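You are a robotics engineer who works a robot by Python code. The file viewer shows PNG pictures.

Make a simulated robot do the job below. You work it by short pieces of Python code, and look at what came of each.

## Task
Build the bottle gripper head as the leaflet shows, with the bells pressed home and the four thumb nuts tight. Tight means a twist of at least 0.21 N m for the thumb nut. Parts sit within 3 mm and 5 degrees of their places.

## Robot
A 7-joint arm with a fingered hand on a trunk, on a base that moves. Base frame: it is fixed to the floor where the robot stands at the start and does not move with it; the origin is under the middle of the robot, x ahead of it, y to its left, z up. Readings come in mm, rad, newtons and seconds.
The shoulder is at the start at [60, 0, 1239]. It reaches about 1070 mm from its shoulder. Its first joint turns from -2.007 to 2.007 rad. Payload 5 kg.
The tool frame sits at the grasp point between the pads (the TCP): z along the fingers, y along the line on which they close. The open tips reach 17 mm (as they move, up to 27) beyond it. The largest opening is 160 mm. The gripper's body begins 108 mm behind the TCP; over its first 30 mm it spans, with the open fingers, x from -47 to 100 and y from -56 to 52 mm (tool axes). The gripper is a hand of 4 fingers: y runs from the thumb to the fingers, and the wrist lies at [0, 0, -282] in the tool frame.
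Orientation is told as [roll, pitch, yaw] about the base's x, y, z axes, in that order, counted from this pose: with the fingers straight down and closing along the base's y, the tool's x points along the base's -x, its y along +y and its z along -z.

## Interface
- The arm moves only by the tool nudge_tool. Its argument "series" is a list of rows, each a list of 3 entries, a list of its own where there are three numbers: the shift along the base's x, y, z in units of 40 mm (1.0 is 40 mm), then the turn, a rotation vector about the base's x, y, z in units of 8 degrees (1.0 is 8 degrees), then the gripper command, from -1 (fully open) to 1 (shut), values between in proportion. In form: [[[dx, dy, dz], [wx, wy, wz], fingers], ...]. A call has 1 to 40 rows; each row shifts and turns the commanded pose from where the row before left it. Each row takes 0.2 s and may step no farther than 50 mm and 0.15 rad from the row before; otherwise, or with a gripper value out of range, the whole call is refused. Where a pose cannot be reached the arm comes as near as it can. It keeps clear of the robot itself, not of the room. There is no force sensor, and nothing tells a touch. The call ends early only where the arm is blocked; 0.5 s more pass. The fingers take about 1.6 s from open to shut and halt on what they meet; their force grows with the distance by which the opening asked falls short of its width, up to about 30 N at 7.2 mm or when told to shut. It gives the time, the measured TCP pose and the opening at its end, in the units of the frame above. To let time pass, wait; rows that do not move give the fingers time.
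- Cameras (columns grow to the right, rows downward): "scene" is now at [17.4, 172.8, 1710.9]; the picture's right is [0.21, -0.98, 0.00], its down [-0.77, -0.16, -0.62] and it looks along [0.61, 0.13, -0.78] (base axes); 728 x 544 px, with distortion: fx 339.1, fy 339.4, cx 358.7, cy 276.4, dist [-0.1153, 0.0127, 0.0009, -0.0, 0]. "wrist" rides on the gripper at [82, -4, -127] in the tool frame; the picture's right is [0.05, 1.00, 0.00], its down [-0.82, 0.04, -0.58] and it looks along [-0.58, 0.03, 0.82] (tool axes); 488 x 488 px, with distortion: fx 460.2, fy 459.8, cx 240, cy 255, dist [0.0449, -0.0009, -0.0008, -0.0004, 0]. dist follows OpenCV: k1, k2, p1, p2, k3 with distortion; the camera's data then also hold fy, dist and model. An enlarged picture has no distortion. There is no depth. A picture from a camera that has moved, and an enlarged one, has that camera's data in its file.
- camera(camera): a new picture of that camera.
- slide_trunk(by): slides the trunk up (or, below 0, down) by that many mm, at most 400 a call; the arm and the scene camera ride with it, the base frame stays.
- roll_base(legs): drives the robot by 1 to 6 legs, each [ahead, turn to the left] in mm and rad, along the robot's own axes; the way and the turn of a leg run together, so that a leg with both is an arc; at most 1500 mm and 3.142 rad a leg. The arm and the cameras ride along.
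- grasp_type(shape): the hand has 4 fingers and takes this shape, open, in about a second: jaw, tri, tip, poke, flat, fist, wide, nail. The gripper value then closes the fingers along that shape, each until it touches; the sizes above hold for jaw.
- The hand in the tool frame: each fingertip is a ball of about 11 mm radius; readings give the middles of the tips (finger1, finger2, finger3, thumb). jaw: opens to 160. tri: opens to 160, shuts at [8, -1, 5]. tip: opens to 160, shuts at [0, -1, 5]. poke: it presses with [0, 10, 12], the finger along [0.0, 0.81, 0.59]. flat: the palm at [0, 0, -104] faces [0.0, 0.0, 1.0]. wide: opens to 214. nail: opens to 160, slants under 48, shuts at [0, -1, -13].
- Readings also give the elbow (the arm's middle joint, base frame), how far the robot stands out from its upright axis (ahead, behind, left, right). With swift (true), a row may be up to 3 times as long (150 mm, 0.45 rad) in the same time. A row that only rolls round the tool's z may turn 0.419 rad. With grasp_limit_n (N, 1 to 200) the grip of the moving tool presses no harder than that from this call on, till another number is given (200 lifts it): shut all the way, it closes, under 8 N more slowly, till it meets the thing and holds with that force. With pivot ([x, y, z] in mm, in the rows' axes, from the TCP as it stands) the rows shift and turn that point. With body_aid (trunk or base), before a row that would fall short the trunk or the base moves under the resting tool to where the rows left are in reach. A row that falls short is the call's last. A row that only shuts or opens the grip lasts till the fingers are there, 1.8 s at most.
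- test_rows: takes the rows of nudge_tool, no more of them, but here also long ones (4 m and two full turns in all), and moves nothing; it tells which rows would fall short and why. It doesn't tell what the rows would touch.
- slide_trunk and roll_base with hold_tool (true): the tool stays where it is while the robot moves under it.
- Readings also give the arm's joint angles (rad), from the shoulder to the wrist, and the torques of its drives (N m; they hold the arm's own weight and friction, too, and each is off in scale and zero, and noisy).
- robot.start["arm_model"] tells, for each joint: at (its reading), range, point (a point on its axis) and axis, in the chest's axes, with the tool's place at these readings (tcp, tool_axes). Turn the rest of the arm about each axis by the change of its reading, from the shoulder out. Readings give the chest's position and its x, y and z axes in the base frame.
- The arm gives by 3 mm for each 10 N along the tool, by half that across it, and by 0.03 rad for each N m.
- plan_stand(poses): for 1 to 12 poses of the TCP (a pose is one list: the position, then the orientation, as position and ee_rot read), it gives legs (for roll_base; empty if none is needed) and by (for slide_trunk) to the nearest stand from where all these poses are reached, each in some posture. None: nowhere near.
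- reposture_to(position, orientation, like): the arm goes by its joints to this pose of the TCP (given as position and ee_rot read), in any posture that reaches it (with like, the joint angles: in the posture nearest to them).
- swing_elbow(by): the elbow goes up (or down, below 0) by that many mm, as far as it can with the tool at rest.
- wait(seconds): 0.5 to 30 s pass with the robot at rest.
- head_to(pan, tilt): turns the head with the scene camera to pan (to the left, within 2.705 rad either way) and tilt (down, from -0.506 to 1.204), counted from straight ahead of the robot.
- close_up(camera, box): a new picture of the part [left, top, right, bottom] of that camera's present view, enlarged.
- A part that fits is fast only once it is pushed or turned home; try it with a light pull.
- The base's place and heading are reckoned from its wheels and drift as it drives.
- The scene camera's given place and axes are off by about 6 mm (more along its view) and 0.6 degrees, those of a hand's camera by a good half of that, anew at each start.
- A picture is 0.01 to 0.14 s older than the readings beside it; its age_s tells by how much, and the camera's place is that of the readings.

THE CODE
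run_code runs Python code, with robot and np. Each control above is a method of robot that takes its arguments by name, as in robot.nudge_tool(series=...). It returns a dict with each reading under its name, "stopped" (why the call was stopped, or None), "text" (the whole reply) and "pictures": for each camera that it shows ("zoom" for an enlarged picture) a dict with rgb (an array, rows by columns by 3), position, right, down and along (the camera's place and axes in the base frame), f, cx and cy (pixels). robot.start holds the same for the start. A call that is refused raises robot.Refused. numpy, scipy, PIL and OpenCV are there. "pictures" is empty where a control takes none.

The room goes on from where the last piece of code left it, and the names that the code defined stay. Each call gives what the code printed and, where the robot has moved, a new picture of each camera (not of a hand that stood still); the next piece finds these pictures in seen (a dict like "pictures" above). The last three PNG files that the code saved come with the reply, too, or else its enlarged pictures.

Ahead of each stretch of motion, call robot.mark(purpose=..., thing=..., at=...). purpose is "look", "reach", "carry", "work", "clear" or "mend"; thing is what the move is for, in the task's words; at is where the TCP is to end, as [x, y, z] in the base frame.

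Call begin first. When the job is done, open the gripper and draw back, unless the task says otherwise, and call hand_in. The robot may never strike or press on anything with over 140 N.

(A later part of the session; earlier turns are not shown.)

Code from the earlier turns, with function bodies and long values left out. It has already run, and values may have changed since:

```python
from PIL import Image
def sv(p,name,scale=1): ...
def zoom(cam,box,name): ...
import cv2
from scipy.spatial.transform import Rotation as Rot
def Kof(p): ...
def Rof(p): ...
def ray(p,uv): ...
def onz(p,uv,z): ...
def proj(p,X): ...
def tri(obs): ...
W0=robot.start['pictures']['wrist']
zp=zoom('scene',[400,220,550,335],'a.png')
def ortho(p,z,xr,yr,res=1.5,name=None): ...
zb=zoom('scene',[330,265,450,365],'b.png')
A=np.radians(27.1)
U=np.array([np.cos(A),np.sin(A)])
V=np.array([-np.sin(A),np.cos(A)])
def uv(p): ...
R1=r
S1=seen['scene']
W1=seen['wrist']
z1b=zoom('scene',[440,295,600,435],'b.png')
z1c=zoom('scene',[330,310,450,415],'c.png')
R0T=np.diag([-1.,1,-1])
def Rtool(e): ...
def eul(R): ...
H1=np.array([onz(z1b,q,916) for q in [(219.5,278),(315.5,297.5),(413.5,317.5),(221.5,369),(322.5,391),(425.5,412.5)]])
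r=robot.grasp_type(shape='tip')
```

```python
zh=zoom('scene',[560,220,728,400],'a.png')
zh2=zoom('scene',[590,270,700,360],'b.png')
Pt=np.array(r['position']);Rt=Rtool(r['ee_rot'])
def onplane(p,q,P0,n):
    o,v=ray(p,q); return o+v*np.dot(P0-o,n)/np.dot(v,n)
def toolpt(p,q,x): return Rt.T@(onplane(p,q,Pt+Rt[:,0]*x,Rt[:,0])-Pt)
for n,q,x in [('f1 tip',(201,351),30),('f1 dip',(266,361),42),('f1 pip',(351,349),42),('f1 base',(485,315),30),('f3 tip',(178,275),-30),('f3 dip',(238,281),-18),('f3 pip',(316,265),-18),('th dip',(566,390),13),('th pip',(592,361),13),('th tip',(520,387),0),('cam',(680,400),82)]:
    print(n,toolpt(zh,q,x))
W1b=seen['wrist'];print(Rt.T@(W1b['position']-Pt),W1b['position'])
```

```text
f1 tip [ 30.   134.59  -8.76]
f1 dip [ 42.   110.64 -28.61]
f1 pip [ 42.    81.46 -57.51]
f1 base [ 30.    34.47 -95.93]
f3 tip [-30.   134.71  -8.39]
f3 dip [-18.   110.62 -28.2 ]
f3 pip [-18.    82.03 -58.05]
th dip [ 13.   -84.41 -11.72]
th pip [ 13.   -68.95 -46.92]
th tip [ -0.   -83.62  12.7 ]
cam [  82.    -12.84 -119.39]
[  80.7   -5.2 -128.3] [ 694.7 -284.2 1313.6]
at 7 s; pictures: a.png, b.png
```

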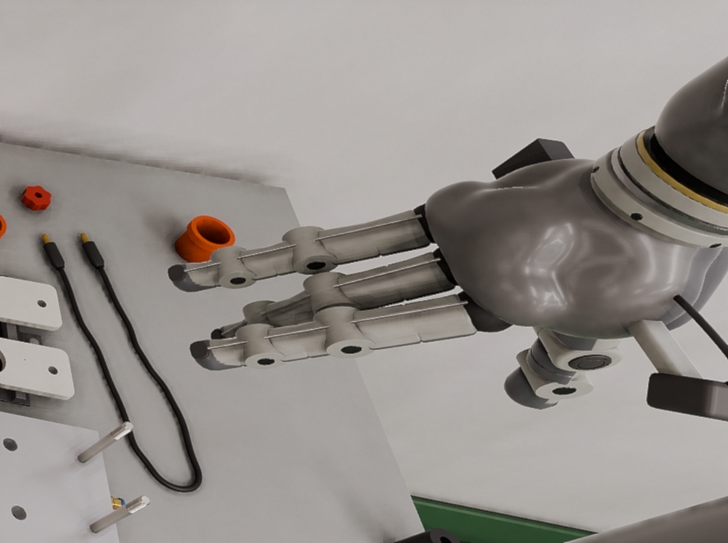

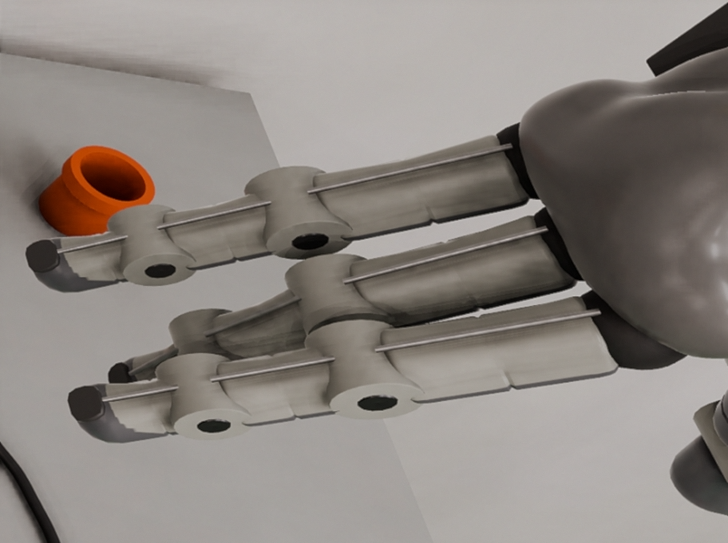

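```python
from scipy.spatial.transform import Slerp
def B(u,v,z): return np.array([*(u*U+v*V),z],float)
def T(p): p=np.asarray(p,float); return np.array([*uv(p),p[2]])
def Rpsi(psi,tilt=0,taz=0):
    # psi: yaw against the table normal (deg); tilt: fingers lean towards table azimuth taz (deg)
    R=Rot.from_euler('z',A+np.radians(psi)).as_matrix()@R0T
    if tilt:
        a=A+np.radians(taz); R=Rot.from_rotvec(np.array([np.sin(a),-np.cos(a),0])*np.radians(tilt)).as_matrix()@R
    return R
def gv(w): return float(np.clip(1-w/80.,-1,1))
class St: pass
st=St(); st.p=np.array([763.9,-241.2,1185.9]); st.R=Rtool([0,0,0.489]); st.w=160.; st.log=[]
def mkrows(wps,ease=True):
    # wps: list of dict(p,R,w,v,blend); returns rows and the end state
    P=[st.p];Rs=[st.R];Ws=[st.w];Vs=[];Bl=[]
    for w in wps:
        P.append(np.asarray(w.get('p',P[-1]),float));Rs.append(w.get('R',Rs[-1]));Ws.append(w.get('w',Ws[-1]));Vs.append(w.get('v',42));Bl.append(w.get('b',0))
    n=len(wps);M=60
    dp=[P[0]];dR=[Rot.from_matrix(Rs[0])];dw=[Ws[0]];dv=[]
    L=[np.linalg.norm(P[i+1]-P[i]) for i in range(n)]
    bl=[0]+[min(Bl[i],L[i]*.5,L[i+1]*.5) for i in range(n-1)]+[0]
    def corner(k,s): # s in -1..1 round waypoint k
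        a=P[k]+(P[k-1]-P[k])/L[k-1]*bl[k];c=P[k]+(P[k+1]-P[k])/L[k]*bl[k];t=(s+1)/2
        return (1-t)**2*a+2*t*(1-t)*P[k]+t*t*c
    for i in range(n):
        sl=Slerp([0,1],Rot.from_matrix([Rs[i],Rs[i+1]]))
        for t in np.linspace(0,1,M+1)[1:]:
            d=t*L[i];q=P[i]+(P[i+1]-P[i])*t
            if bl[i]>0 and d<bl[i]: q=corner(i,d/bl[i])
            elif bl[i+1]>0 and L[i]-d<bl[i+1]: q=corner(i+1,-(L[i]-d)/bl[i+1])
            dp.append(q);dR.append(sl(t));dw.append(Ws[i]+(Ws[i+1]-Ws[i])*t);dv.append(Vs[i])
    dp=np.array(dp);dR=Rot.concatenate(dR);dw=np.array(dw)
    c=np.maximum.reduce([np.linalg.norm(np.diff(dp,axis=0),axis=1)/np.array(dv),(dR[1:]*dR[:-1].inv()).magnitude()/0.142,np.abs(np.diff(dw))/22.,np.full(len(dv),1e-6)])
    C=np.r_[0,np.cumsum(c)];tot=C[-1]
    if ease and tot>2.5:
        N=int(np.ceil(tot+1));wt=np.ones(N);wt[0]=wt[-1]=.5
    else:
        N=max(1,int(np.ceil(tot-1e-6)));wt=np.ones(N)
    s=np.r_[0,np.cumsum(wt)]/wt.sum()*tot;s[-1]=tot
    pp=np.stack([np.interp(s,C,dp[:,k]) for k in range(3)],1);ww=np.interp(s,C,dw);RR=Slerp(C,dR)(np.clip(s,0,tot))
    rows=[[((pp[i+1]-pp[i])/40).tolist(),((RR[i+1]*RR[i].inv()).as_rotvec()/np.radians(8)).tolist(),gv(ww[i+1])] for i in range(N)]
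    return rows,pp,RR,ww
def brief(r):
    e=r['ee_rot'];print('t',r['time_s'],'stop',r['stopped'],'uvz',T(r['position']),'cmd',T(st.p),'rot',e,'w',r['grip_width'],'\n  q',r['joint angles'],'tq',r['joint torques'],'chest z',r['chest position'][2])
def go(wps,ease=True,quiet=False,**kw):
    rows,pp,RR,ww=mkrows(wps,ease)
    for k in range(0,len(rows),40):
        r=robot.nudge_tool(series=rows[k:k+40],**kw)
        if r['stopped']: print('STOPPED',r['text']); break
    st.p=pp[-1];st.R=RR[-1].as_matrix();st.w=ww[-1];st.r=r
    st.log.append(dict(p=st.p.copy(),R=st.R.copy(),w=st.w,r={k:v for k,v in r.items() if k!='pictures'}))
    if not quiet: brief(r)
    return r
def test(wps):
    rows,pp,RR,ww=mkrows(wps); print(len(rows),'rows');
    if len(rows)>40:
        k=int(np.ceil(len(rows)/40));idx=list(range(0,len(rows),k))+[len(rows)]
        rows=[[((pp[j]-pp[i])/40).tolist(),((RR[j]*RR[i].inv()).as_rotvec()/np.radians(8)).tolist(),gv(ww[j])] for i,j in zip(idx[:-1],idx[1:])]
    r=robot.test_rows(series=rows);print(r['text']);return r
r=test([dict(p=B(520,-400,1090),R=Rpsi(-40),w=100),dict(p=B(560,-290,1060),R=Rpsi(-110),w=62),dict(p=B(566,-97,990),R=Rpsi(-135)),dict(p=B(566,-97,922)),dict(p=B(566,-97,1040)),dict(p=B(579,-427,1040),R=Rpsi(-128)),dict(p=B(579,-427,950))])
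print(r.keys())
```

```text
34 rows
every row is in reach
fingertips at the last pose, as now bent (base frame): [[838.0, -111.0, 964.0], [799.0, -134.0, 944.0], [826.0, -170.0, 964.0], [619.0, -99.0, 946.0]]
dict_keys(['stopped', 'text', 'every row is in reach', 'fingertips at the last pose, as now bent (base frame)', 'pictures'])
at 7 s; pictures: scene, wrist
```

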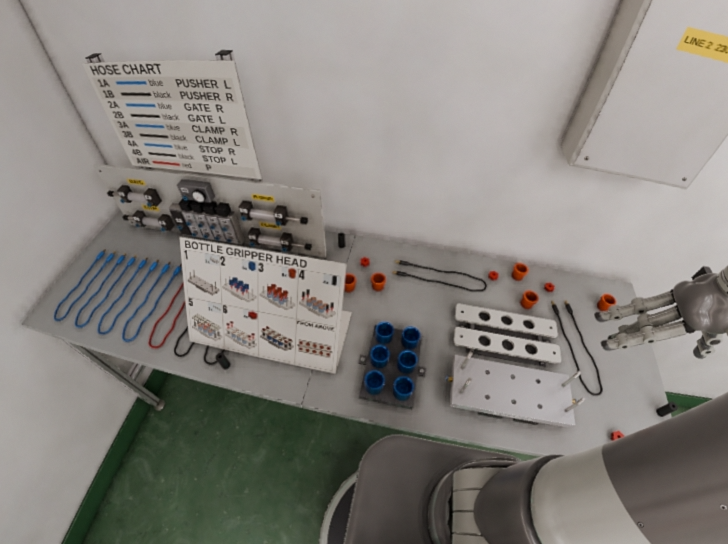

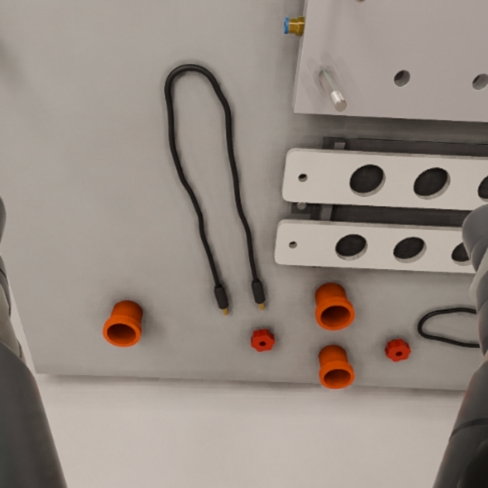

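```python
VIEWS=[]
def snap(tag,tiles=True):
    r=robot.camera(camera='wrist');p=r['pictures']['wrist'];v=dict(tag=tag,full=p,tiles=[],cmd=(st.p.copy(),st.R.copy()),r={k:x for k,x in r.items() if k!='pictures'})
    if tiles:
        for y in (0,144,288):
            for x in (0,144,288):
                v['tiles'].append(robot.close_up(camera='wrist',box=[x,y,x+200,y+200])['pictures']['zoom'])
    VIEWS.append(v);return v
v=snap('stand');print(v['r'].keys())
robot.mark(purpose='reach',thing='first bell',at=B(566,-97,922).tolist())
r=go([dict(p=B(530,-410,1100),R=Rpsi(-45),w=130)])
v=snap('way1');sv(v['full'],'a.png',1.5)
```

```text
dict_keys(['stopped', 'text', 'taken'])
t 9.1 stop None uvz [ 531.73 -410.38 1100.  ] cmd [ 530. -410. 1100.] rot [0.0, -0.003, -0.31] w 123.6 
  q [1.368, -0.017, 0.801, 2.351, -0.232, 0.937, -1.597] tq [-0.69, -9.8, -0.05, -9.7, 0.15, -0.02, -0.04] chest z 1236.9
at 9 s; pictures: scene, wrist, a.png
```

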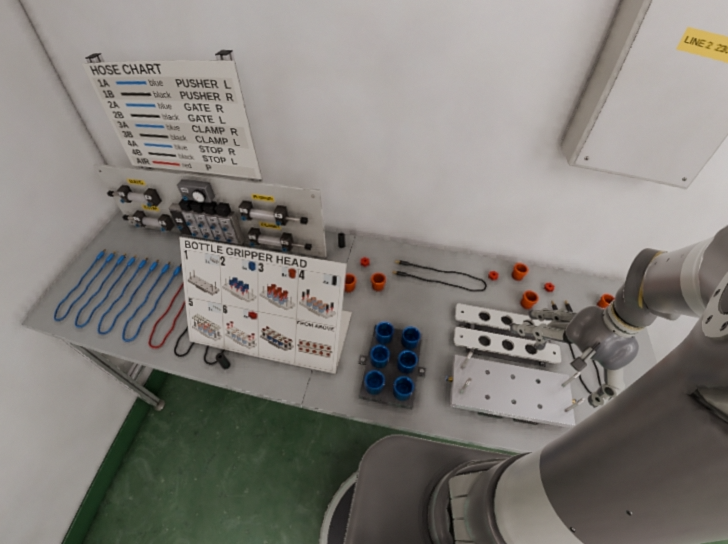

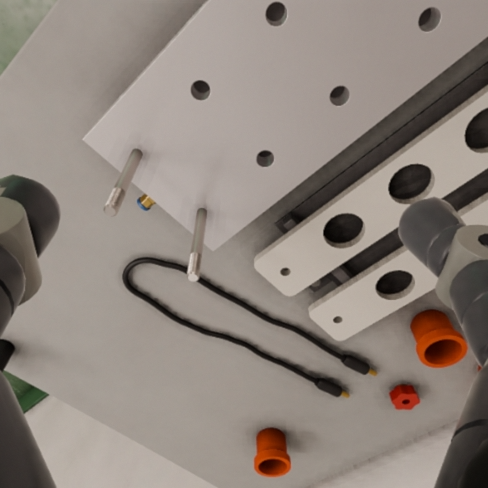

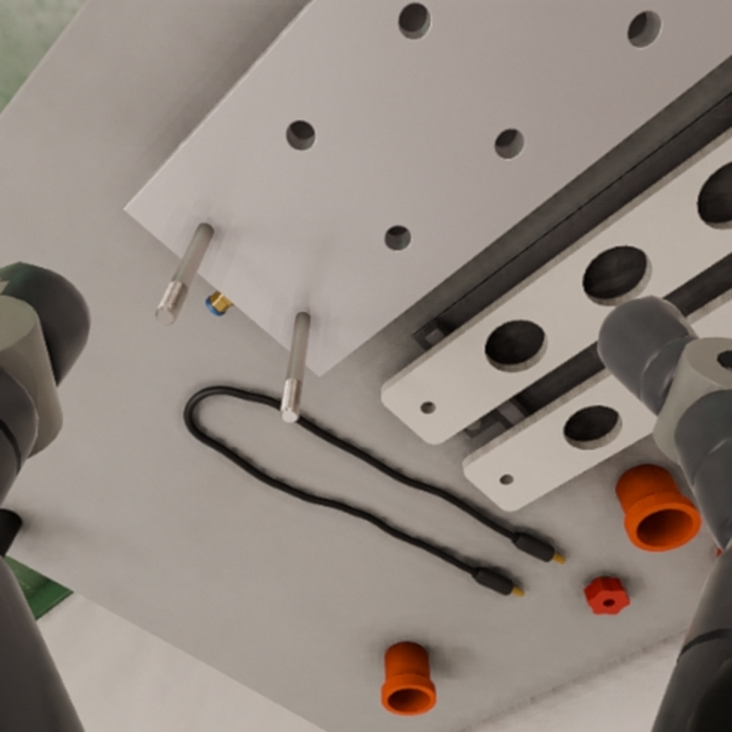

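```python
r=go([dict(p=B(560,-262,1062),R=Rpsi(-103),w=100)])
v=snap('way2');sv(v['full'],'a.png',1.5);print(r['fingertips'])
```

```text
t 11.5 stop None uvz [ 559.81 -262.21 1061.9 ] cmd [ 560. -262. 1062.] rot [0.002, 0.0, -1.324] w 98.8 
  q [1.114, 0.038, 1.011, 2.443, -0.258, 0.787, -0.024] tq [-0.33, -7.22, 0.82, -8.74, 0.14, -0.17, -0.11] chest z 1236.9
[[29.8, 124.1, -15.0], [0.1, 60.1, 6.1], [-29.7, 122.0, -12.8], [-0.4, -62.8, 3.9]]
at 11 s; pictures: scene, wrist, a.png
```

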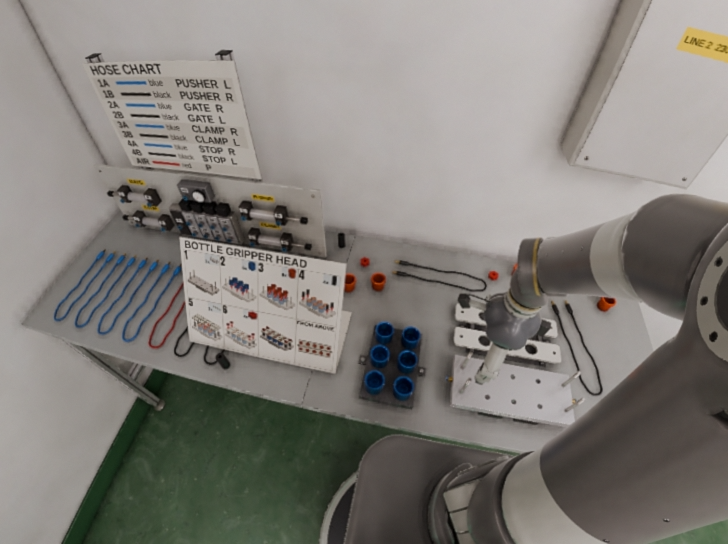

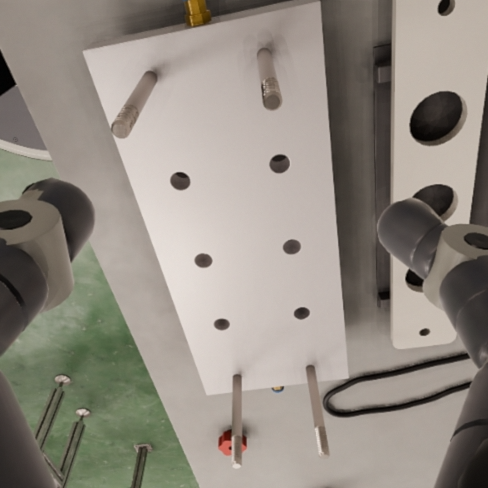

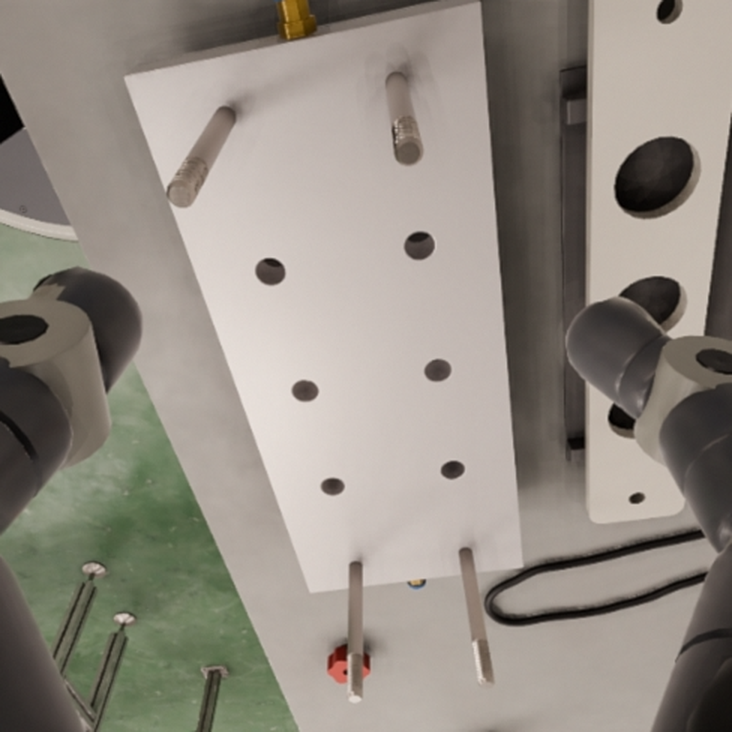

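```python
from scipy.ndimage import map_coordinates,gaussian_filter1d
from scipy.optimize import least_squares
def inside(p,X,m=3):
    u=np.atleast_2d(proj(p,X));h,w=p['rgb'].shape[:2];fr=((np.atleast_2d(X)-p['position'])@p['along'])>0
    return (u[:,0]>m)&(u[:,0]<w-1-m)&(u[:,1]>m)&(u[:,1]<h-1-m)&fr
def ring(X,R,n=72,ax=None):
    a=np.linspace(0,2*np.pi,n,endpoint=False);return np.asarray(X,float)+R*np.stack([np.cos(a),np.sin(a),0*a],1)
def besttile(v,X,R):
    if 'rgb' in v: return v
    c=[(inside(p,ring(X,R)).mean()+0.001*(p is not v['full'])*p['f']/1000,i,p) for i,p in enumerate(v['tiles']+[v['full']])]
    return max(c,key=lambda t:t[:2])[2]
def fitc(x,y,R=None):
    if R is None:
        s=np.linalg.lstsq(np.c_[2*x,2*y,np.ones(len(x))],x*x+y*y,rcond=None)[0];return s[0],s[1],np.sqrt(max(s[2]+s[0]**2+s[1]**2,1e-9))
rng=np.random.default_rng(0)
def circ(v,X,R,d=4,pol=1,chan=None,dR=1.0,tol=None,arc=None,thr=0.25,show=None,it=2):
    # horizontal circle near X (base frame); pol=+1: brighter outside, -1: darker outside, 0: any (colour)
    X=np.array(X,float)
    for k in range(it):
        p=besttile(v,X,R+d);im=p['rgb'].astype(float)
        px=np.linalg.norm(X-p['position'])/p['f'];step=px/2
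        rr=np.arange(max(R-d,0.3),R+d,step);n=144;a=np.linspace(0,2*np.pi,n,endpoint=False)
        P=X+np.stack([np.outer(np.cos(a),rr),np.outer(np.sin(a),rr),np.zeros((n,len(rr)))],-1)
        u=proj(p,P.reshape(-1,3));ok=inside(p,P.reshape(-1,3)).reshape(n,-1)
        S=np.stack([map_coordinates(im[...,c],[u[:,1],u[:,0]],order=1,mode='nearest').reshape(n,-1) for c in range(3)],-1)
        G=gaussian_filter1d(S,2.0,axis=1,order=1)
        g=np.linalg.norm(G,axis=2) if pol==0 else pol*(G@np.array(chan if chan is not None else [1/3]*3))
        g=g*ok
        if arc is not None: g=g*arc(a)[:,None]
        lev=max(np.percentile(g.max(1),60)*thr,0.25)
        pk=(g[:,1:-1]>g[:,:-2])&(g[:,1:-1]>=g[:,2:])&(g[:,1:-1]>lev);I,J=np.nonzero(pk);J=J+1
        if len(I)<12: return None
        den=g[I,J-1]-2*g[I,J]+g[I,J+1];r_=rr[J]+step*0.5*(g[I,J-1]-g[I,J+1])/np.where(den==0,-1,den)
        x=r_*np.cos(a[I]);y=r_*np.sin(a[I]);wt=np.sqrt(g[I,J]);t=tol or max(px*0.8,0.08);best=(0,None)
        for _ in range(1500):
            s=rng.choice(len(x),3,replace=False);c=fitc(x[s],y[s])
            if abs(c[2]-R)>dR or np.hypot(c[0],c[1])>d*1.2: continue
            e=np.abs(np.hypot(x-c[0],y-c[1])-c[2]);sc=(wt*np.clip(1-(e/t/1.5)**2,0,1)).sum()
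            if sc>best[0]: best=(sc,c)
        if best[1] is None: return None
        c=best[1]
        for _ in range(4):
            e=np.hypot(x-c[0],y-c[1])-c[2];m=np.abs(e)<t*1.3;c=fitc(x[m],y[m])
        pts=np.c_[x[m]+X[0],y[m]+X[1],np.full(m.sum(),X[2])]
        X=X+[c[0],c[1],0];R=c[2]
        if k==0: d=min(d,max(2.,6*px));dR=min(dR,0.5)
    res=dict(X=X,R=R,frac=len(set(I[m]))/n,rms=e[m].std(),p=p,pts=pts,uv=proj(p,X))
    return res
def draw(ress,name,sz=240):
    ims=[]
    for q in ress:
        if q is None: continue
        p=q['p'];u=proj(p,ring(q['X'],q['R']));c=u.mean(0);h=max(np.ptp(u,axis=0))*0.75;s=sz/(2*h)
        M=np.array([[s,0,sz/2-s*c[0]],[0,s,sz/2-s*c[1]]]);im=cv2.warpAffine(np.ascontiguousarray(p['rgb']).astype(np.uint8),M,(sz,sz),flags=cv2.INTER_CUBIC)
        for w in proj(p,q['pts'])[::2]: cv2.circle(im,tuple(np.round(M@[*w,1]).astype(int).tolist()),1,(0,255,0),-1)
        cv2.drawMarker(im,tuple(np.round(M@[*proj(p,q['X']),1]).astype(int).tolist()),(255,255,0),0,9,1);ims.append(im)
    k=min(len(ims),max(1,1200//sz))
    while len(ims)%k: ims.append(np.zeros_like(ims[0]))
    Image.fromarray(np.vstack([np.hstack(ims[i:i+k]) for i in range(0,len(ims),k)])).save(name)
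HOBS={};out=[]
for vi,v in enumerate(VIEWS):
    for hi,h in enumerate(H1):
        if not inside(v['full'],ring(h,8)).all(): continue
        q=circ(v,h,6,d=7,dR=1.2);out.append(q)
        if q: HOBS[vi,hi]=q;print(vi,hi,T(q['X']),round(q['R'],2),round(q['frac'],2),round(q['rms'],3))
draw(out,'a.png')
```

```text
0 2 [ 582.48 -429.79  916.  ] 6.34 1.0 0.044
1 1 [ 582.47 -367.92  916.  ] 6.4 1.0 0.044
1 2 [ 583.11 -432.93  916.  ] 6.4 1.0 0.057
1 5 [ 518.06 -433.67  916.  ] 6.45 1.0 0.073
2 0 [ 579.28 -305.83  916.  ] 6.45 1.0 0.045
2 1 [ 580.16 -370.62  916.  ] 6.48 1.0 0.049
2 2 [ 581.06 -435.35  916.  ] 6.42 1.0 0.073
2 3 [ 514.41 -306.73  916.  ] 6.54 1.0 0.052
2 4 [ 515.35 -371.45  916.  ] 6.56 1.0 0.048
2 5 [ 516.26 -436.17  916.  ] 6.51 1.0 0.06
at 11 s; pictures: a.png
```

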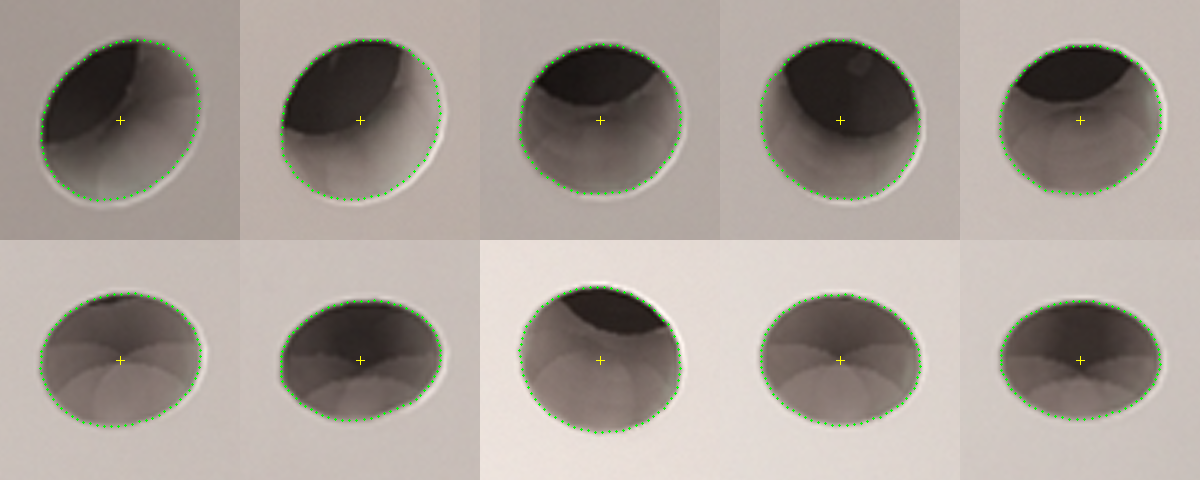

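```python
for v in VIEWS:
    p=v['full'];cp,cR=v['cmd'];print(cR.T@(p['position']-cp),(Rot.from_matrix(Rof(p)@cR)*Rot.from_matrix(Rof(VIEWS[0]['full'])@VIEWS[0]['cmd'][1]).inv()).as_rotvec()*1000,p['position'].tolist())
# bar holes from scene picture
BH=[onz(z1b,q,894) for q in [(122,147),(206.5,163),(294,180),(382.5,197),(473.5,214),(124.5,60),(205,75),(287.5,90.5),(372,106),(458,121)]]
print(np.array([T(b) for b in BH]))
out=[];BOBS={}
for vi,v in enumerate(VIEWS):
    for hi,h in enumerate(BH):
        Rr=4.6 if hi%5 in(0,4) else 17
        if not inside(v['full'],ring(h,Rr+2)).all(): continue
        q=circ(v,h,Rr,d=8,dR=1.5 if Rr<6 else 2.5);out.append(q)
        if q: BOBS[vi,hi]=q;print(vi,hi,T(q['X']),round(q['R'],2),round(q['frac'],2),round(q['rms'],3))
draw(out,'a.png',200)
```

```text
[  81.29   -5.45 -127.7 ] [0. 0. 0.] [694.7, -284.2, 1313.6]
[  80.73   -2.8  -127.6 ] [0.88 1.7  0.24] [580.9, -101.4, 1227.6]
[  81.4    -3.76 -125.5 ] [ 0.13 -5.19  1.44] [594.4, 99.9, 1187.5]
[[ 679.38 -234.48  894.  ]
 [ 679.85 -297.7   894.  ]
 [ 679.97 -361.93  894.  ]
 [ 680.24 -425.65  894.  ]
 [ 680.92 -489.95  894.  ]
 [ 759.82 -233.58  894.  ]
 [ 759.78 -297.03  894.  ]
 [ 759.62 -360.87  894.  ]
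 [ 759.82 -425.06  894.  ]
 [ 760.73 -489.27  894.  ]]
0 2 [ 685.27 -364.71  894.  ] 17.72 0.94 0.086
0 3 [ 685.98 -429.3   894.  ] 17.72 0.99 0.072
0 4 [ 686.64 -493.88  894.  ] 4.66 1.0 0.049
0 7 [ 765.95 -363.84  894.  ] 17.72 0.91 0.072
0 8 [ 766.63 -428.39  894.  ] 17.7 0.92 0.086
0 9 [ 767.29 -492.98  894.  ] 4.65 1.0 0.033
1 2 [ 685.9  -366.62  894.  ] 17.78 0.88 0.065
1 3 [ 686.55 -431.27  894.  ] 17.76 0.99 0.062
1 4 [ 687.14 -495.91  894.  ] 4.66 1.0 0.027
1 8 [ 767.41 -430.41  894.  ] 17.76 0.98 0.067
1 9 [ 767.99 -495.06  894.  ] 4.65 1.0 0.038
2 1 [ 683.05 -303.54  894.  ] 17.72 0.91 0.056
2 2 [ 683.94 -367.93  894.  ] 17.72 0.56 0.061
2 3 [ 684.92 -432.24  894.  ] 17.79 0.4 0.099
2 4 [ 685.68 -496.65  894.  ] 4.6 1.0 0.054
at 11 s; pictures: a.png
```

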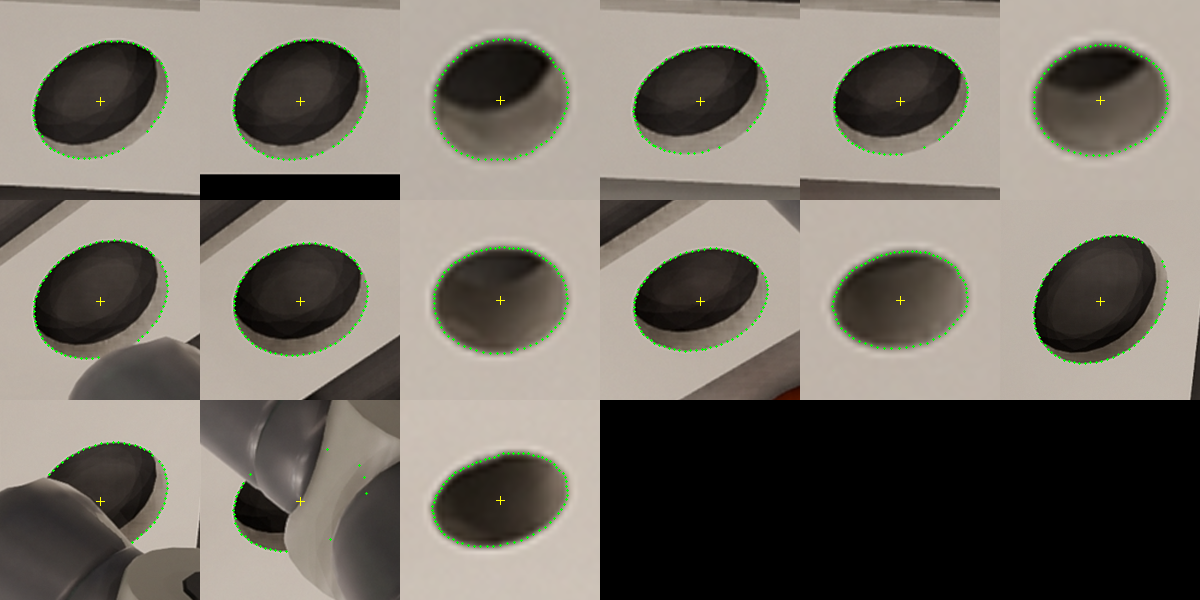

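```python
CAM_t0=np.array([81.5,-4,-127.])
CAM_R0=Rot.from_matrix(np.array([[0.0514,0.9987,-0.0005],[-0.8158,0.0416,-0.5769],[-0.576,0.030,0.8168]])).as_matrix() # rows: right,down,along in tool
def camray(q):
    p=q['p'];o,d=ray(p,q['uv']);c=Rof(p)@d;return c[:2]/c[2]
# attach readings to the views
VIEWS[0]['rd']=(np.array([763.5,-241.7,1185.3]),Rtool([0,0,0.489]))
for v,l in zip(VIEWS[1:],st.log): v['rd']=(np.array(l['r']['position']),Rtool(l['r']['ee_rot']))
def platept(pl,a,b,h=0,pitch=64.):
    # a: +1 back row / -1 front row ; b: steps to the left (-2..2)
    c,s=np.cos(pl[3]),np.sin(pl[3]);du=a*pitch/2;dv=b*pitch
    return B(pl[0]+c*du-s*dv,pl[1]+s*du+c*dv,pl[2]+h)
HAB=[(1,1),(1,0),(1,-1),(-1,1),(-1,0),(-1,-1)]
def ba(free_pitch=False,verbose=True):
    nv=len(VIEWS)
    def unpack(x): return x[:4],x[4:8],x[8:12],x[12:18],x[18],x[19:].reshape(nv,6)
    def pose(v,d): # true tool pose
        return v['cmd'][0]+d[:3],Rot.from_rotvec(d[3:]/1000).as_matrix()@v['cmd'][1]
    def f(x,parts=False):
        pl,b1,b2,m,pitch,D=unpack(x);pt=pitch if free_pitch else 64.;res=[];pri=[]
        Rm=Rot.from_rotvec(m[3:]/1000).as_matrix()@CAM_R0;tm=CAM_t0+m[:3]
        C=[]
        for v,d in zip(VIEWS,D):
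            tp,tR=pose(v,d);C.append((tp+tR@tm,Rm@tR.T))
            g=v['full'];pri+=[d[:3]/1.0,d[3:]/3.0,(tp-v['rd'][0])/1.0,Rot.from_matrix(tR@v['rd'][1].T).as_rotvec()*1000/2.,(tp+tR@CAM_t0-g['position'])/1.2,Rot.from_matrix(tR@CAM_R0.T@Rof(g)).as_rotvec()*1000/2.5]
        def ob(vi,X,q):
            c=C[vi][1]@(X-C[vi][0]);res.append((c[:2]/c[2]-q['n'])/0.0004)
        for (vi,hi),q in HOBS.items(): ob(vi,platept(pl,*HAB[hi],pitch=pt),q)
        for (vi,hi),q in BOBS.items():
            if q['frac']>0.5: ob(vi,platept((b1,b2)[hi//5],0,2-hi%5,pitch=pt),q)
        pri+=[m[:3]/2.5,m[3:]/5.,[(pitch-64)/5,(b1[2]-b2[2])/0.05]]
        if parts: return np.array(res),pri
        return np.concatenate([np.ravel(res)]+[np.ravel(p) for p in pri])
    for q in list(HOBS.values())+list(BOBS.values()): q['n']=camray(q)
    x0=np.r_[548,-368,918,0.01,684,-365,896,0.01,764,-364,896,0.01,np.zeros(6),64,np.zeros(6*nv)]
    s=least_squares(f,x0);pl,b1,b2,m,pitch,D=unpack(s.x);sd=np.sqrt(np.diag(np.linalg.inv(s.jac.T@s.jac)))
    if verbose:
        print('plate',pl[:3],pl[3],'sd',sd[:4]);print('bars',b1[:3],b1[3],b2[:3],b2[3]);print('mount',m,'sd',sd[12:18],'pitch',pitch,sd[18]);print(D);print('img rms',f(s.x,True)[0].std(),'cost',s.cost)
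    return pl,b1,b2,m,D
_=ba();_=ba(True)
```

```text
plate [ 547.07 -367.37  920.67] 0.011968093345355006 sd [0.63 0.86 2.56 0.  ]
bars [ 682.15 -365.68  896.98] 0.011824056220000772 [ 762.22 -364.71  896.98] 0.011526124547385951
mount [ 1.4  -0.1   0.    1.26  1.    0.91] sd [0.94 1.06 2.5  1.6  2.86 3.81] pitch 64.0 5.0
[[ 0.22 -0.42 -0.02  0.   -0.53  0.29]
 [ 0.67  0.27  0.08 -1.66 -0.93  0.33]
 [ 0.3  -0.09 -0.31 -0.02 -2.07  1.59]]
img rms 0.1280958102774512 cost 6.174406605265346
plate [ 547.15 -367.39  920.86] 0.011946648968003395 sd [1.07 0.87 3.28 0.  ]
bars [ 682.15 -365.7   897.19] 0.0118256023530851 [ 762.17 -364.73  897.19] 0.011517935240279359
mount [ 1.3  -0.02  0.    1.28  0.98  0.89] sd [1.46 1.37 2.5  1.61 2.86 3.81] pitch 63.96043998098585 0.41599895676807624
[[ 0.22 -0.41 -0.05 -0.02 -0.51  0.3 ]
 [ 0.66  0.26  0.08 -1.67 -0.93  0.32]
 [ 0.31 -0.09 -0.29 -0.02 -2.09  1.58]]
img rms 0.12822006979135947 cost 6.169887220147566
at 11 s; pictures: none, as the robot has not moved
```

```python
PL,BAR1,BAR2,MNT,_D=ba(verbose=False)
def setmount(m):
    global CAM_t,CAM_R,MNT
    MNT=np.array(m);CAM_R=Rot.from_rotvec(MNT[3:]/1000).as_matrix()@CAM_R0;CAM_t=CAM_t0+MNT[:3]
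setmount(MNT)
def repose(p,tp,tR):
    q=dict(p);Rw=CAM_R@tR.T;q['position']=tp+tR@CAM_t;q['right'],q['down'],q['along']=Rw;return q
def intool(p): return repose(p,np.zeros(3),np.eye(3))
def tplane(p,q,x):
    o,d=ray(intool(p),q);return o+d*(x-o[0])/d[0]
za=zoom('wrist',[0,130,244,374],'a.png');zb_=zoom('wrist',[300,150,488,338],'b.png');zs_=zoom('scene',[440,260,590,400],'c.png')
p=VIEWS[2]['full']
for n,q,x in [('th dip',(15,219),13),('f dip',(482,240),12),('th tip',(55,216),0),('f tip',(408,228),0)]: print(n,tplane(p,q,x))
```

```text
th dip [ 13.   -63.36 -15.44]
f dip [ 12.    69.86 -14.06]
th tip [  0.   -62.5    8.41]
f tip [ 0.   59.03 10.93]
at 11 s; pictures: a.png, b.png, c.png
```

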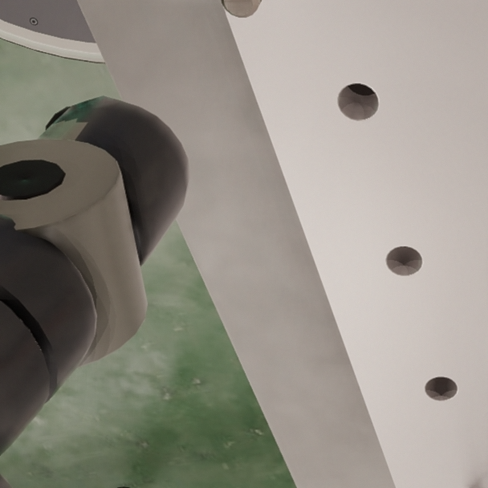

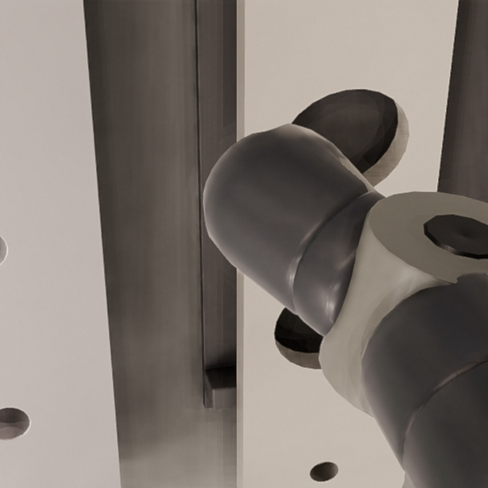

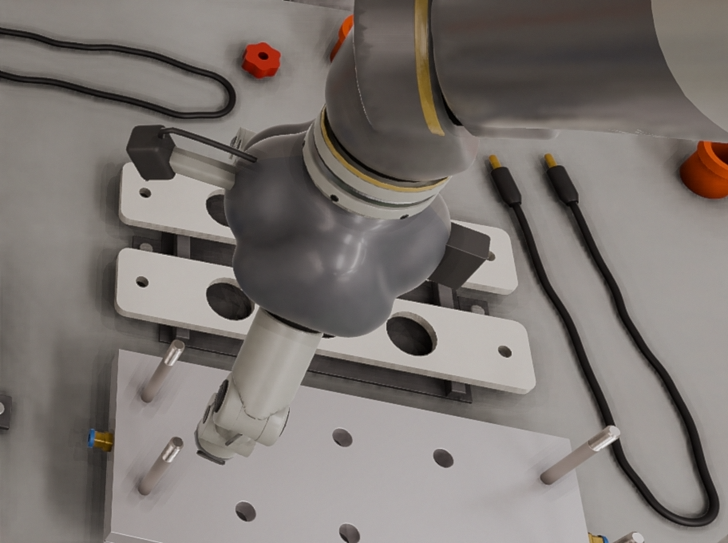

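```python
def scorr(p,c):
    q=dict(p);Rw=Rof(p)@Rot.from_rotvec(c[3:]/1000).as_matrix().T;q['position']=np.array(p['position'])+c[:3];q['right'],q['down'],q['along']=Rw;return q
obs=[]
for hi,h in enumerate(H1):
    q=circ(z1b,h,6.3,d=4,dR=1.);obs.append((platept(PL,*HAB[hi]),z1b,q['uv']))
for hi,h in enumerate(BH):
    q=circ(z1b,h,4.6 if hi%5 in(0,4) else 17.6,d=4,dR=1.);obs.append((platept((BAR1,BAR2)[hi//5],0,2-hi%5),z1b,q['uv']))
def fitscene(obs):
    f=lambda c:np.r_[np.ravel([(proj(scorr(p,c),X)-q)/0.4 for X,p,q in obs]),c[:3]/6,c[3:]/10]
    s=least_squares(f,np.zeros(6));print('scene corr',s.x,'rms px',s.fun[:-6].std()*.4);return s.x
SC=fitscene(obs)
zc=scorr(z1c,SC);out=[]
for q0 in [(333.5,97),(467.5,123),(310.5,218),(450,247),(284,353),(431.5,384)]:
    q=circ(zc,onz(zc,q0,935),20,d=3,pol=0,dR=1.5);out.append(q);print(T(q['X']),q['R'],q['frac'])
draw(out,'a.png',200)
for n,p,q,z in [('stud',z1b,(156,207),1000),('stud',z1b,(154,301),1000),('stud',z1b,(578,292),1000),('stud',z1b,(601,396),1000)]: print(n,T(onz(scorr(p,SC),q,z)))
for a in (1,-1):
    for b in (2,-2): print(T(platept(PL,a,b)))
```

```text
scene corr [-0.35 -2.55 -0.86 -3.46 -4.91  4.52] rms px 0.04844295529219199
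[632.26 -31.51 935.  ] 19.842868025277443 1.0
[ 633.12 -101.32  935.  ] 19.780789072112558 0.9236111111111112
[562.33 -32.38 935.  ] 19.859687449794425 0.9930555555555556
[ 563.08 -102.16  935.  ] 19.880454759406877 1.0
[492.35 -33.22 935.  ] 19.87549873083439 1.0
[ 493.14 -102.98  935.  ] 19.91333323425327 1.0
stud [ 578.84 -239.05 1000.  ]
stud [ 514.83 -239.29 1000.  ]
stud [ 580.88 -495.08 1000.  ]
stud [ 516.66 -496.13 1000.  ]
[ 577.53 -239.    920.67]
[ 580.59 -494.98  920.67]
[ 513.54 -239.77  920.67]
[ 516.6  -495.75  920.67]
at 11 s; pictures: a.png
```

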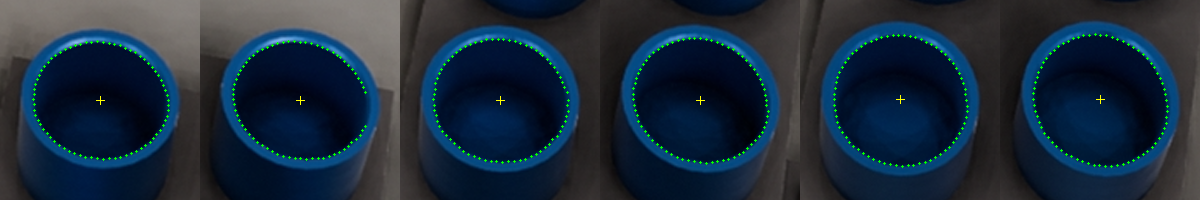

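```python
BELL=[q['X'].copy() for q in out]
robot.mark(purpose='reach',thing='bell 1',at=B(633,-101,931).tolist())
r=go([dict(p=B(625,-120,1030),R=Rpsi(-133),w=70,b=30),dict(p=B(633.1,-101.3,985),R=Rpsi(-135),w=66)])
v=snap('bell1');sv(v['full'],'a.png',1.5);print(r['fingertips']);v['rd']=(np.array(r['position']),Rtool(r['ee_rot']))
```

```text
t 13.2 stop None uvz [ 635.6 -101.6  983.6] cmd [ 633.1 -101.3  985. ] rot [-0.002, -0.003, -1.883] w 64.2 
  q [0.358, 0.504, 0.744, 2.211, -0.777, 0.733, 1.426] tq [-0.6, -19.32, 6.22, -6.81, 0.01, -0.13, -0.06] chest z 1237.2
[[30.6, 121.2, -11.3], [0.0, 41.4, 5.7], [-29.5, 123.8, -15.5], [-0.2, -44.9, 3.9]]
at 13 s; pictures: scene, wrist, a.png
```

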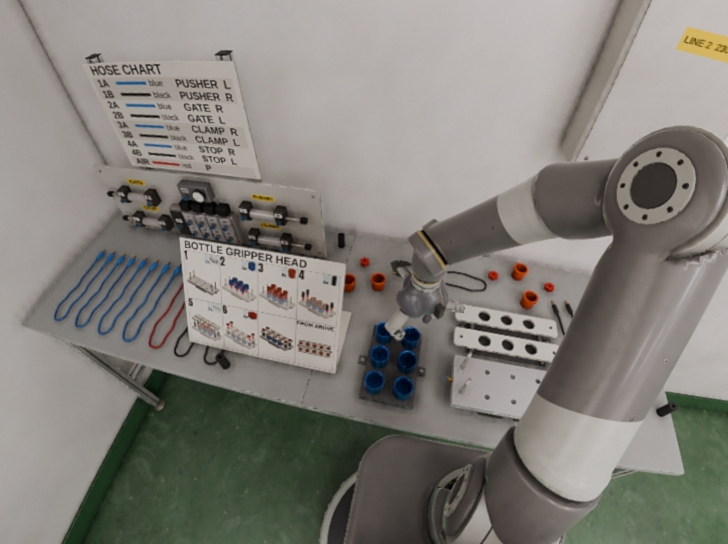

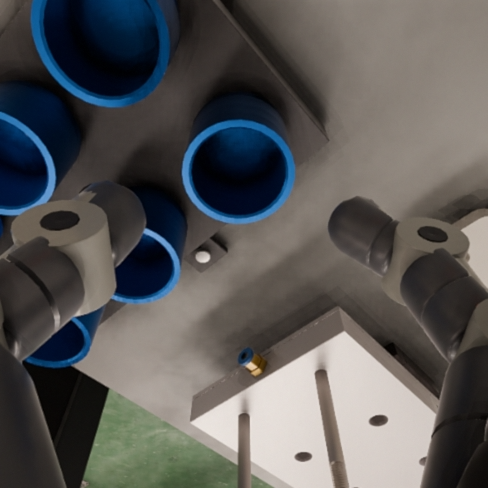

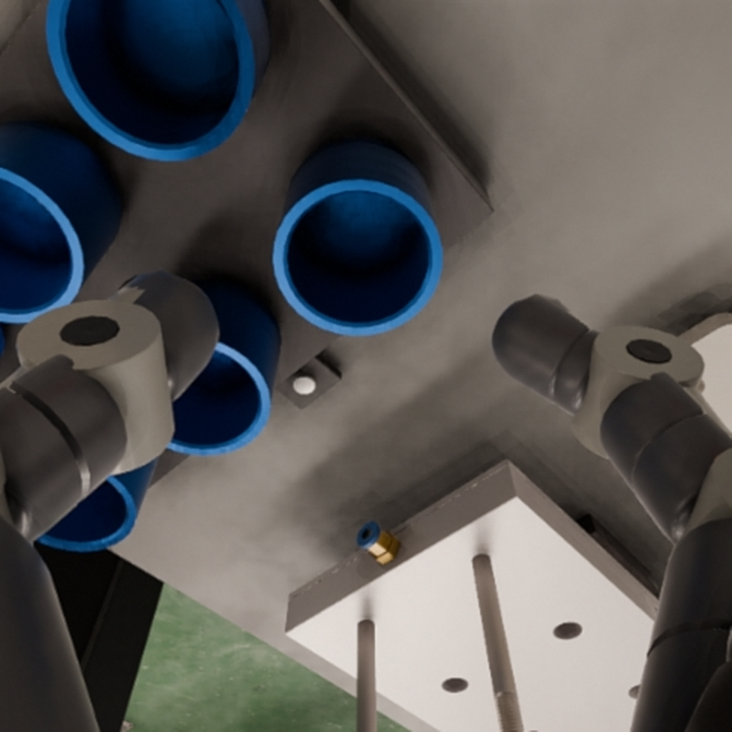

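```python
def rv(v,tp=None,tR=None):
    if tp is None: tp,tR=v['cmd']
    return dict(full=repose(v['full'],tp,tR),tiles=[repose(t,tp,tR) for t in v['tiles']])
w=rv(v);out=[]
for i,b in enumerate(BELL):
    if inside(w['full'],ring(b,20)).mean()<.3: continue
    q=circ(w,b,19.9,d=3.3,pol=1,dR=1.);out.append(q)
    if q: print(i,T(q['X']),q['R'],q['frac'],q['rms'])
q=circ(w,out[1]['X'],23.7,d=2,pol=0,dR=1.);out.append(q);print('outer',T(q['X']),q['R'])
for hi in (0,3):
    q=circ(w,platept(PL,*HAB[hi]),6.3,d=4);out.append(q);print(T(q['X']),T(platept(PL,*HAB[hi])),q['R'])
draw(out,'a.png',300)
print(T(v['full']['position']),T(w['full']['position']))
zt=zoom('wrist',[310,170,430,290],'b.png');zt2=zoom('wrist',[50,160,170,280],'c.png')
```

```text
0 [631.23 -31.56 935.  ] 19.699104806610283 0.6458333333333334 0.031073718804221342
1 [ 631.69 -101.74  935.  ] 20.697004916067936 0.9375 0.07377516229072442
2 [560.57 -32.04 935.  ] 20.75753419805578 0.4513888888888889 0.04984622574924608
3 [ 561.41 -102.68  935.  ] 20.729914110563133 0.5277777777777778 0.044476047610398285
5 [ 492.43 -102.87  935.  ] 19.736475868719367 0.4444444444444444 0.08521419742821423
outer [ 631.65 -101.72  935.  ] 23.622234579643372
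[ 575.55 -304.67  920.67] [ 578.3  -303.    920.67] 6.45312991500211
[ 511.32 -305.19  920.67] [ 514.3  -303.76  920.67] 6.441414364102419
[ 690.24  -40.7  1110.3 ] [ 688.82  -39.78 1112.  ]
at 13 s; pictures: a.png, b.png, c.png
```

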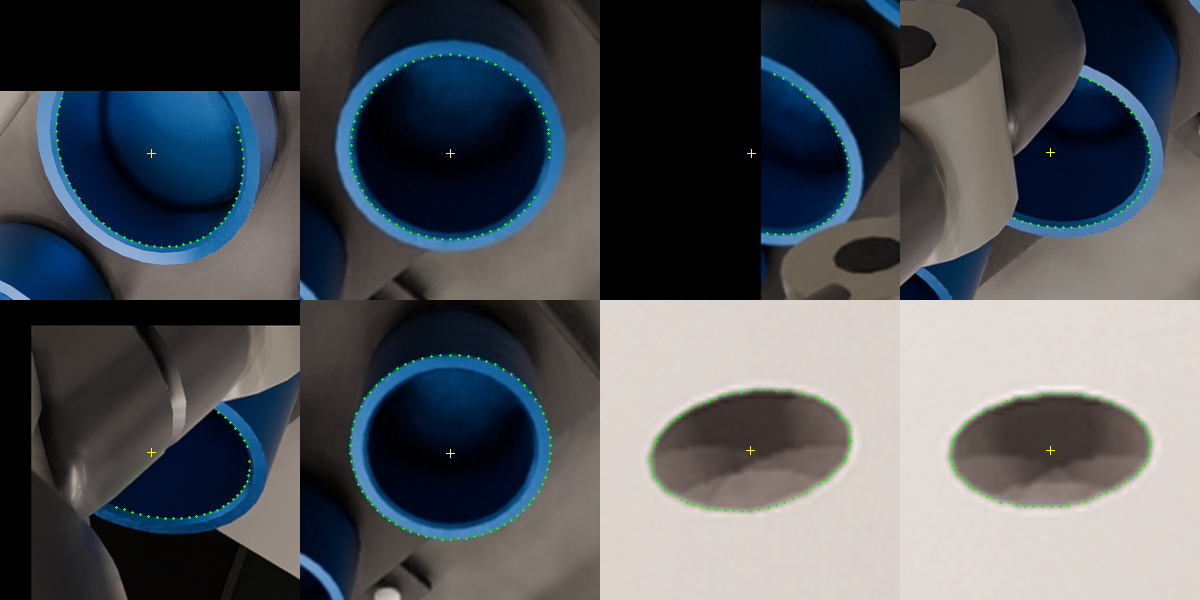

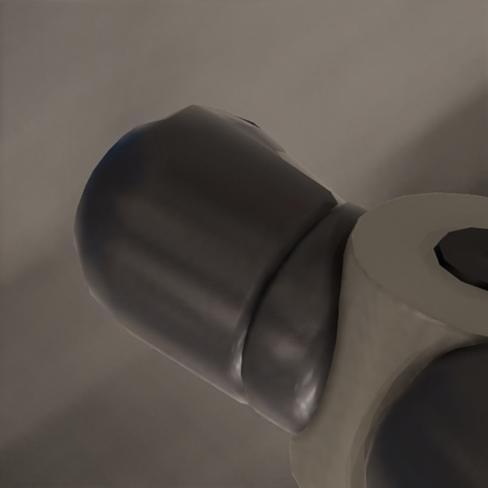

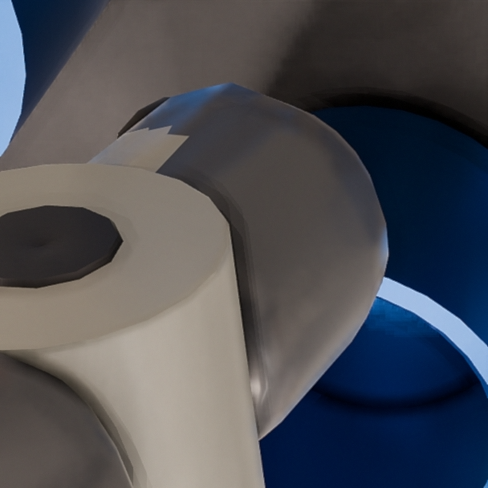

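```python
def grip(w,n=1,quiet=False,**kw):
    r=robot.nudge_tool(series=[[[0,0,0],[0,0,0],gv(w)]]*n,**kw);st.w=w;st.r=r
    st.log.append(dict(p=st.p.copy(),R=st.R.copy(),w=st.w,r={k:v for k,v in r.items() if k!='pictures'}))
    if not quiet: brief(r);print('  tips',r['fingertips'][1],r['fingertips'][3])
    return r
_snap=snap
def snap(tag,tiles=True):
    v=_snap(tag,tiles);v['rd']=(np.array(st.r['position']),Rtool(st.r['ee_rot']));v['st']={k:x for k,x in st.r.items() if k!='pictures'};return v
tgt=B(632,-101.4,930.8)+st.R[:,1]*1.3
r=go([dict(p=tgt,v=22)])
v0=snap('bell1 open');sv(v0['full'],'a.png',1.3)
r=grip(0)
v=snap('bell1 held');sv(v['full'],'b.png',1.3)
```

```text
t 14.3 stop None uvz [ 632.47 -101.34  931.1 ] cmd [ 632.92 -102.32  930.8 ] rot [-0.001, 0.0, -1.882] w 65.2 
  q [0.248, 0.604, 0.611, 2.218, -0.867, 0.602, 1.566] tq [-0.78, -21.69, 5.71, -5.95, -0.22, -0.14, -0.07] chest z 1237.2
t 16.0 stop None uvz [ 632.74 -101.26  930.9 ] cmd [ 632.92 -102.32  930.8 ] rot [-0.001, 0.0, -1.882] w 40.2 
  q [0.248, 0.604, 0.611, 2.22, -0.869, 0.6, 1.567] tq [-0.64, -21.32, 5.88, -6.19, -0.14, -0.11, -0.08] chest z 1237.2
  tips [0.7, 30.1, 6.3] [0.2, -31.6, 2.8]
at 16 s; pictures: scene, wrist, a.png, b.png
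```

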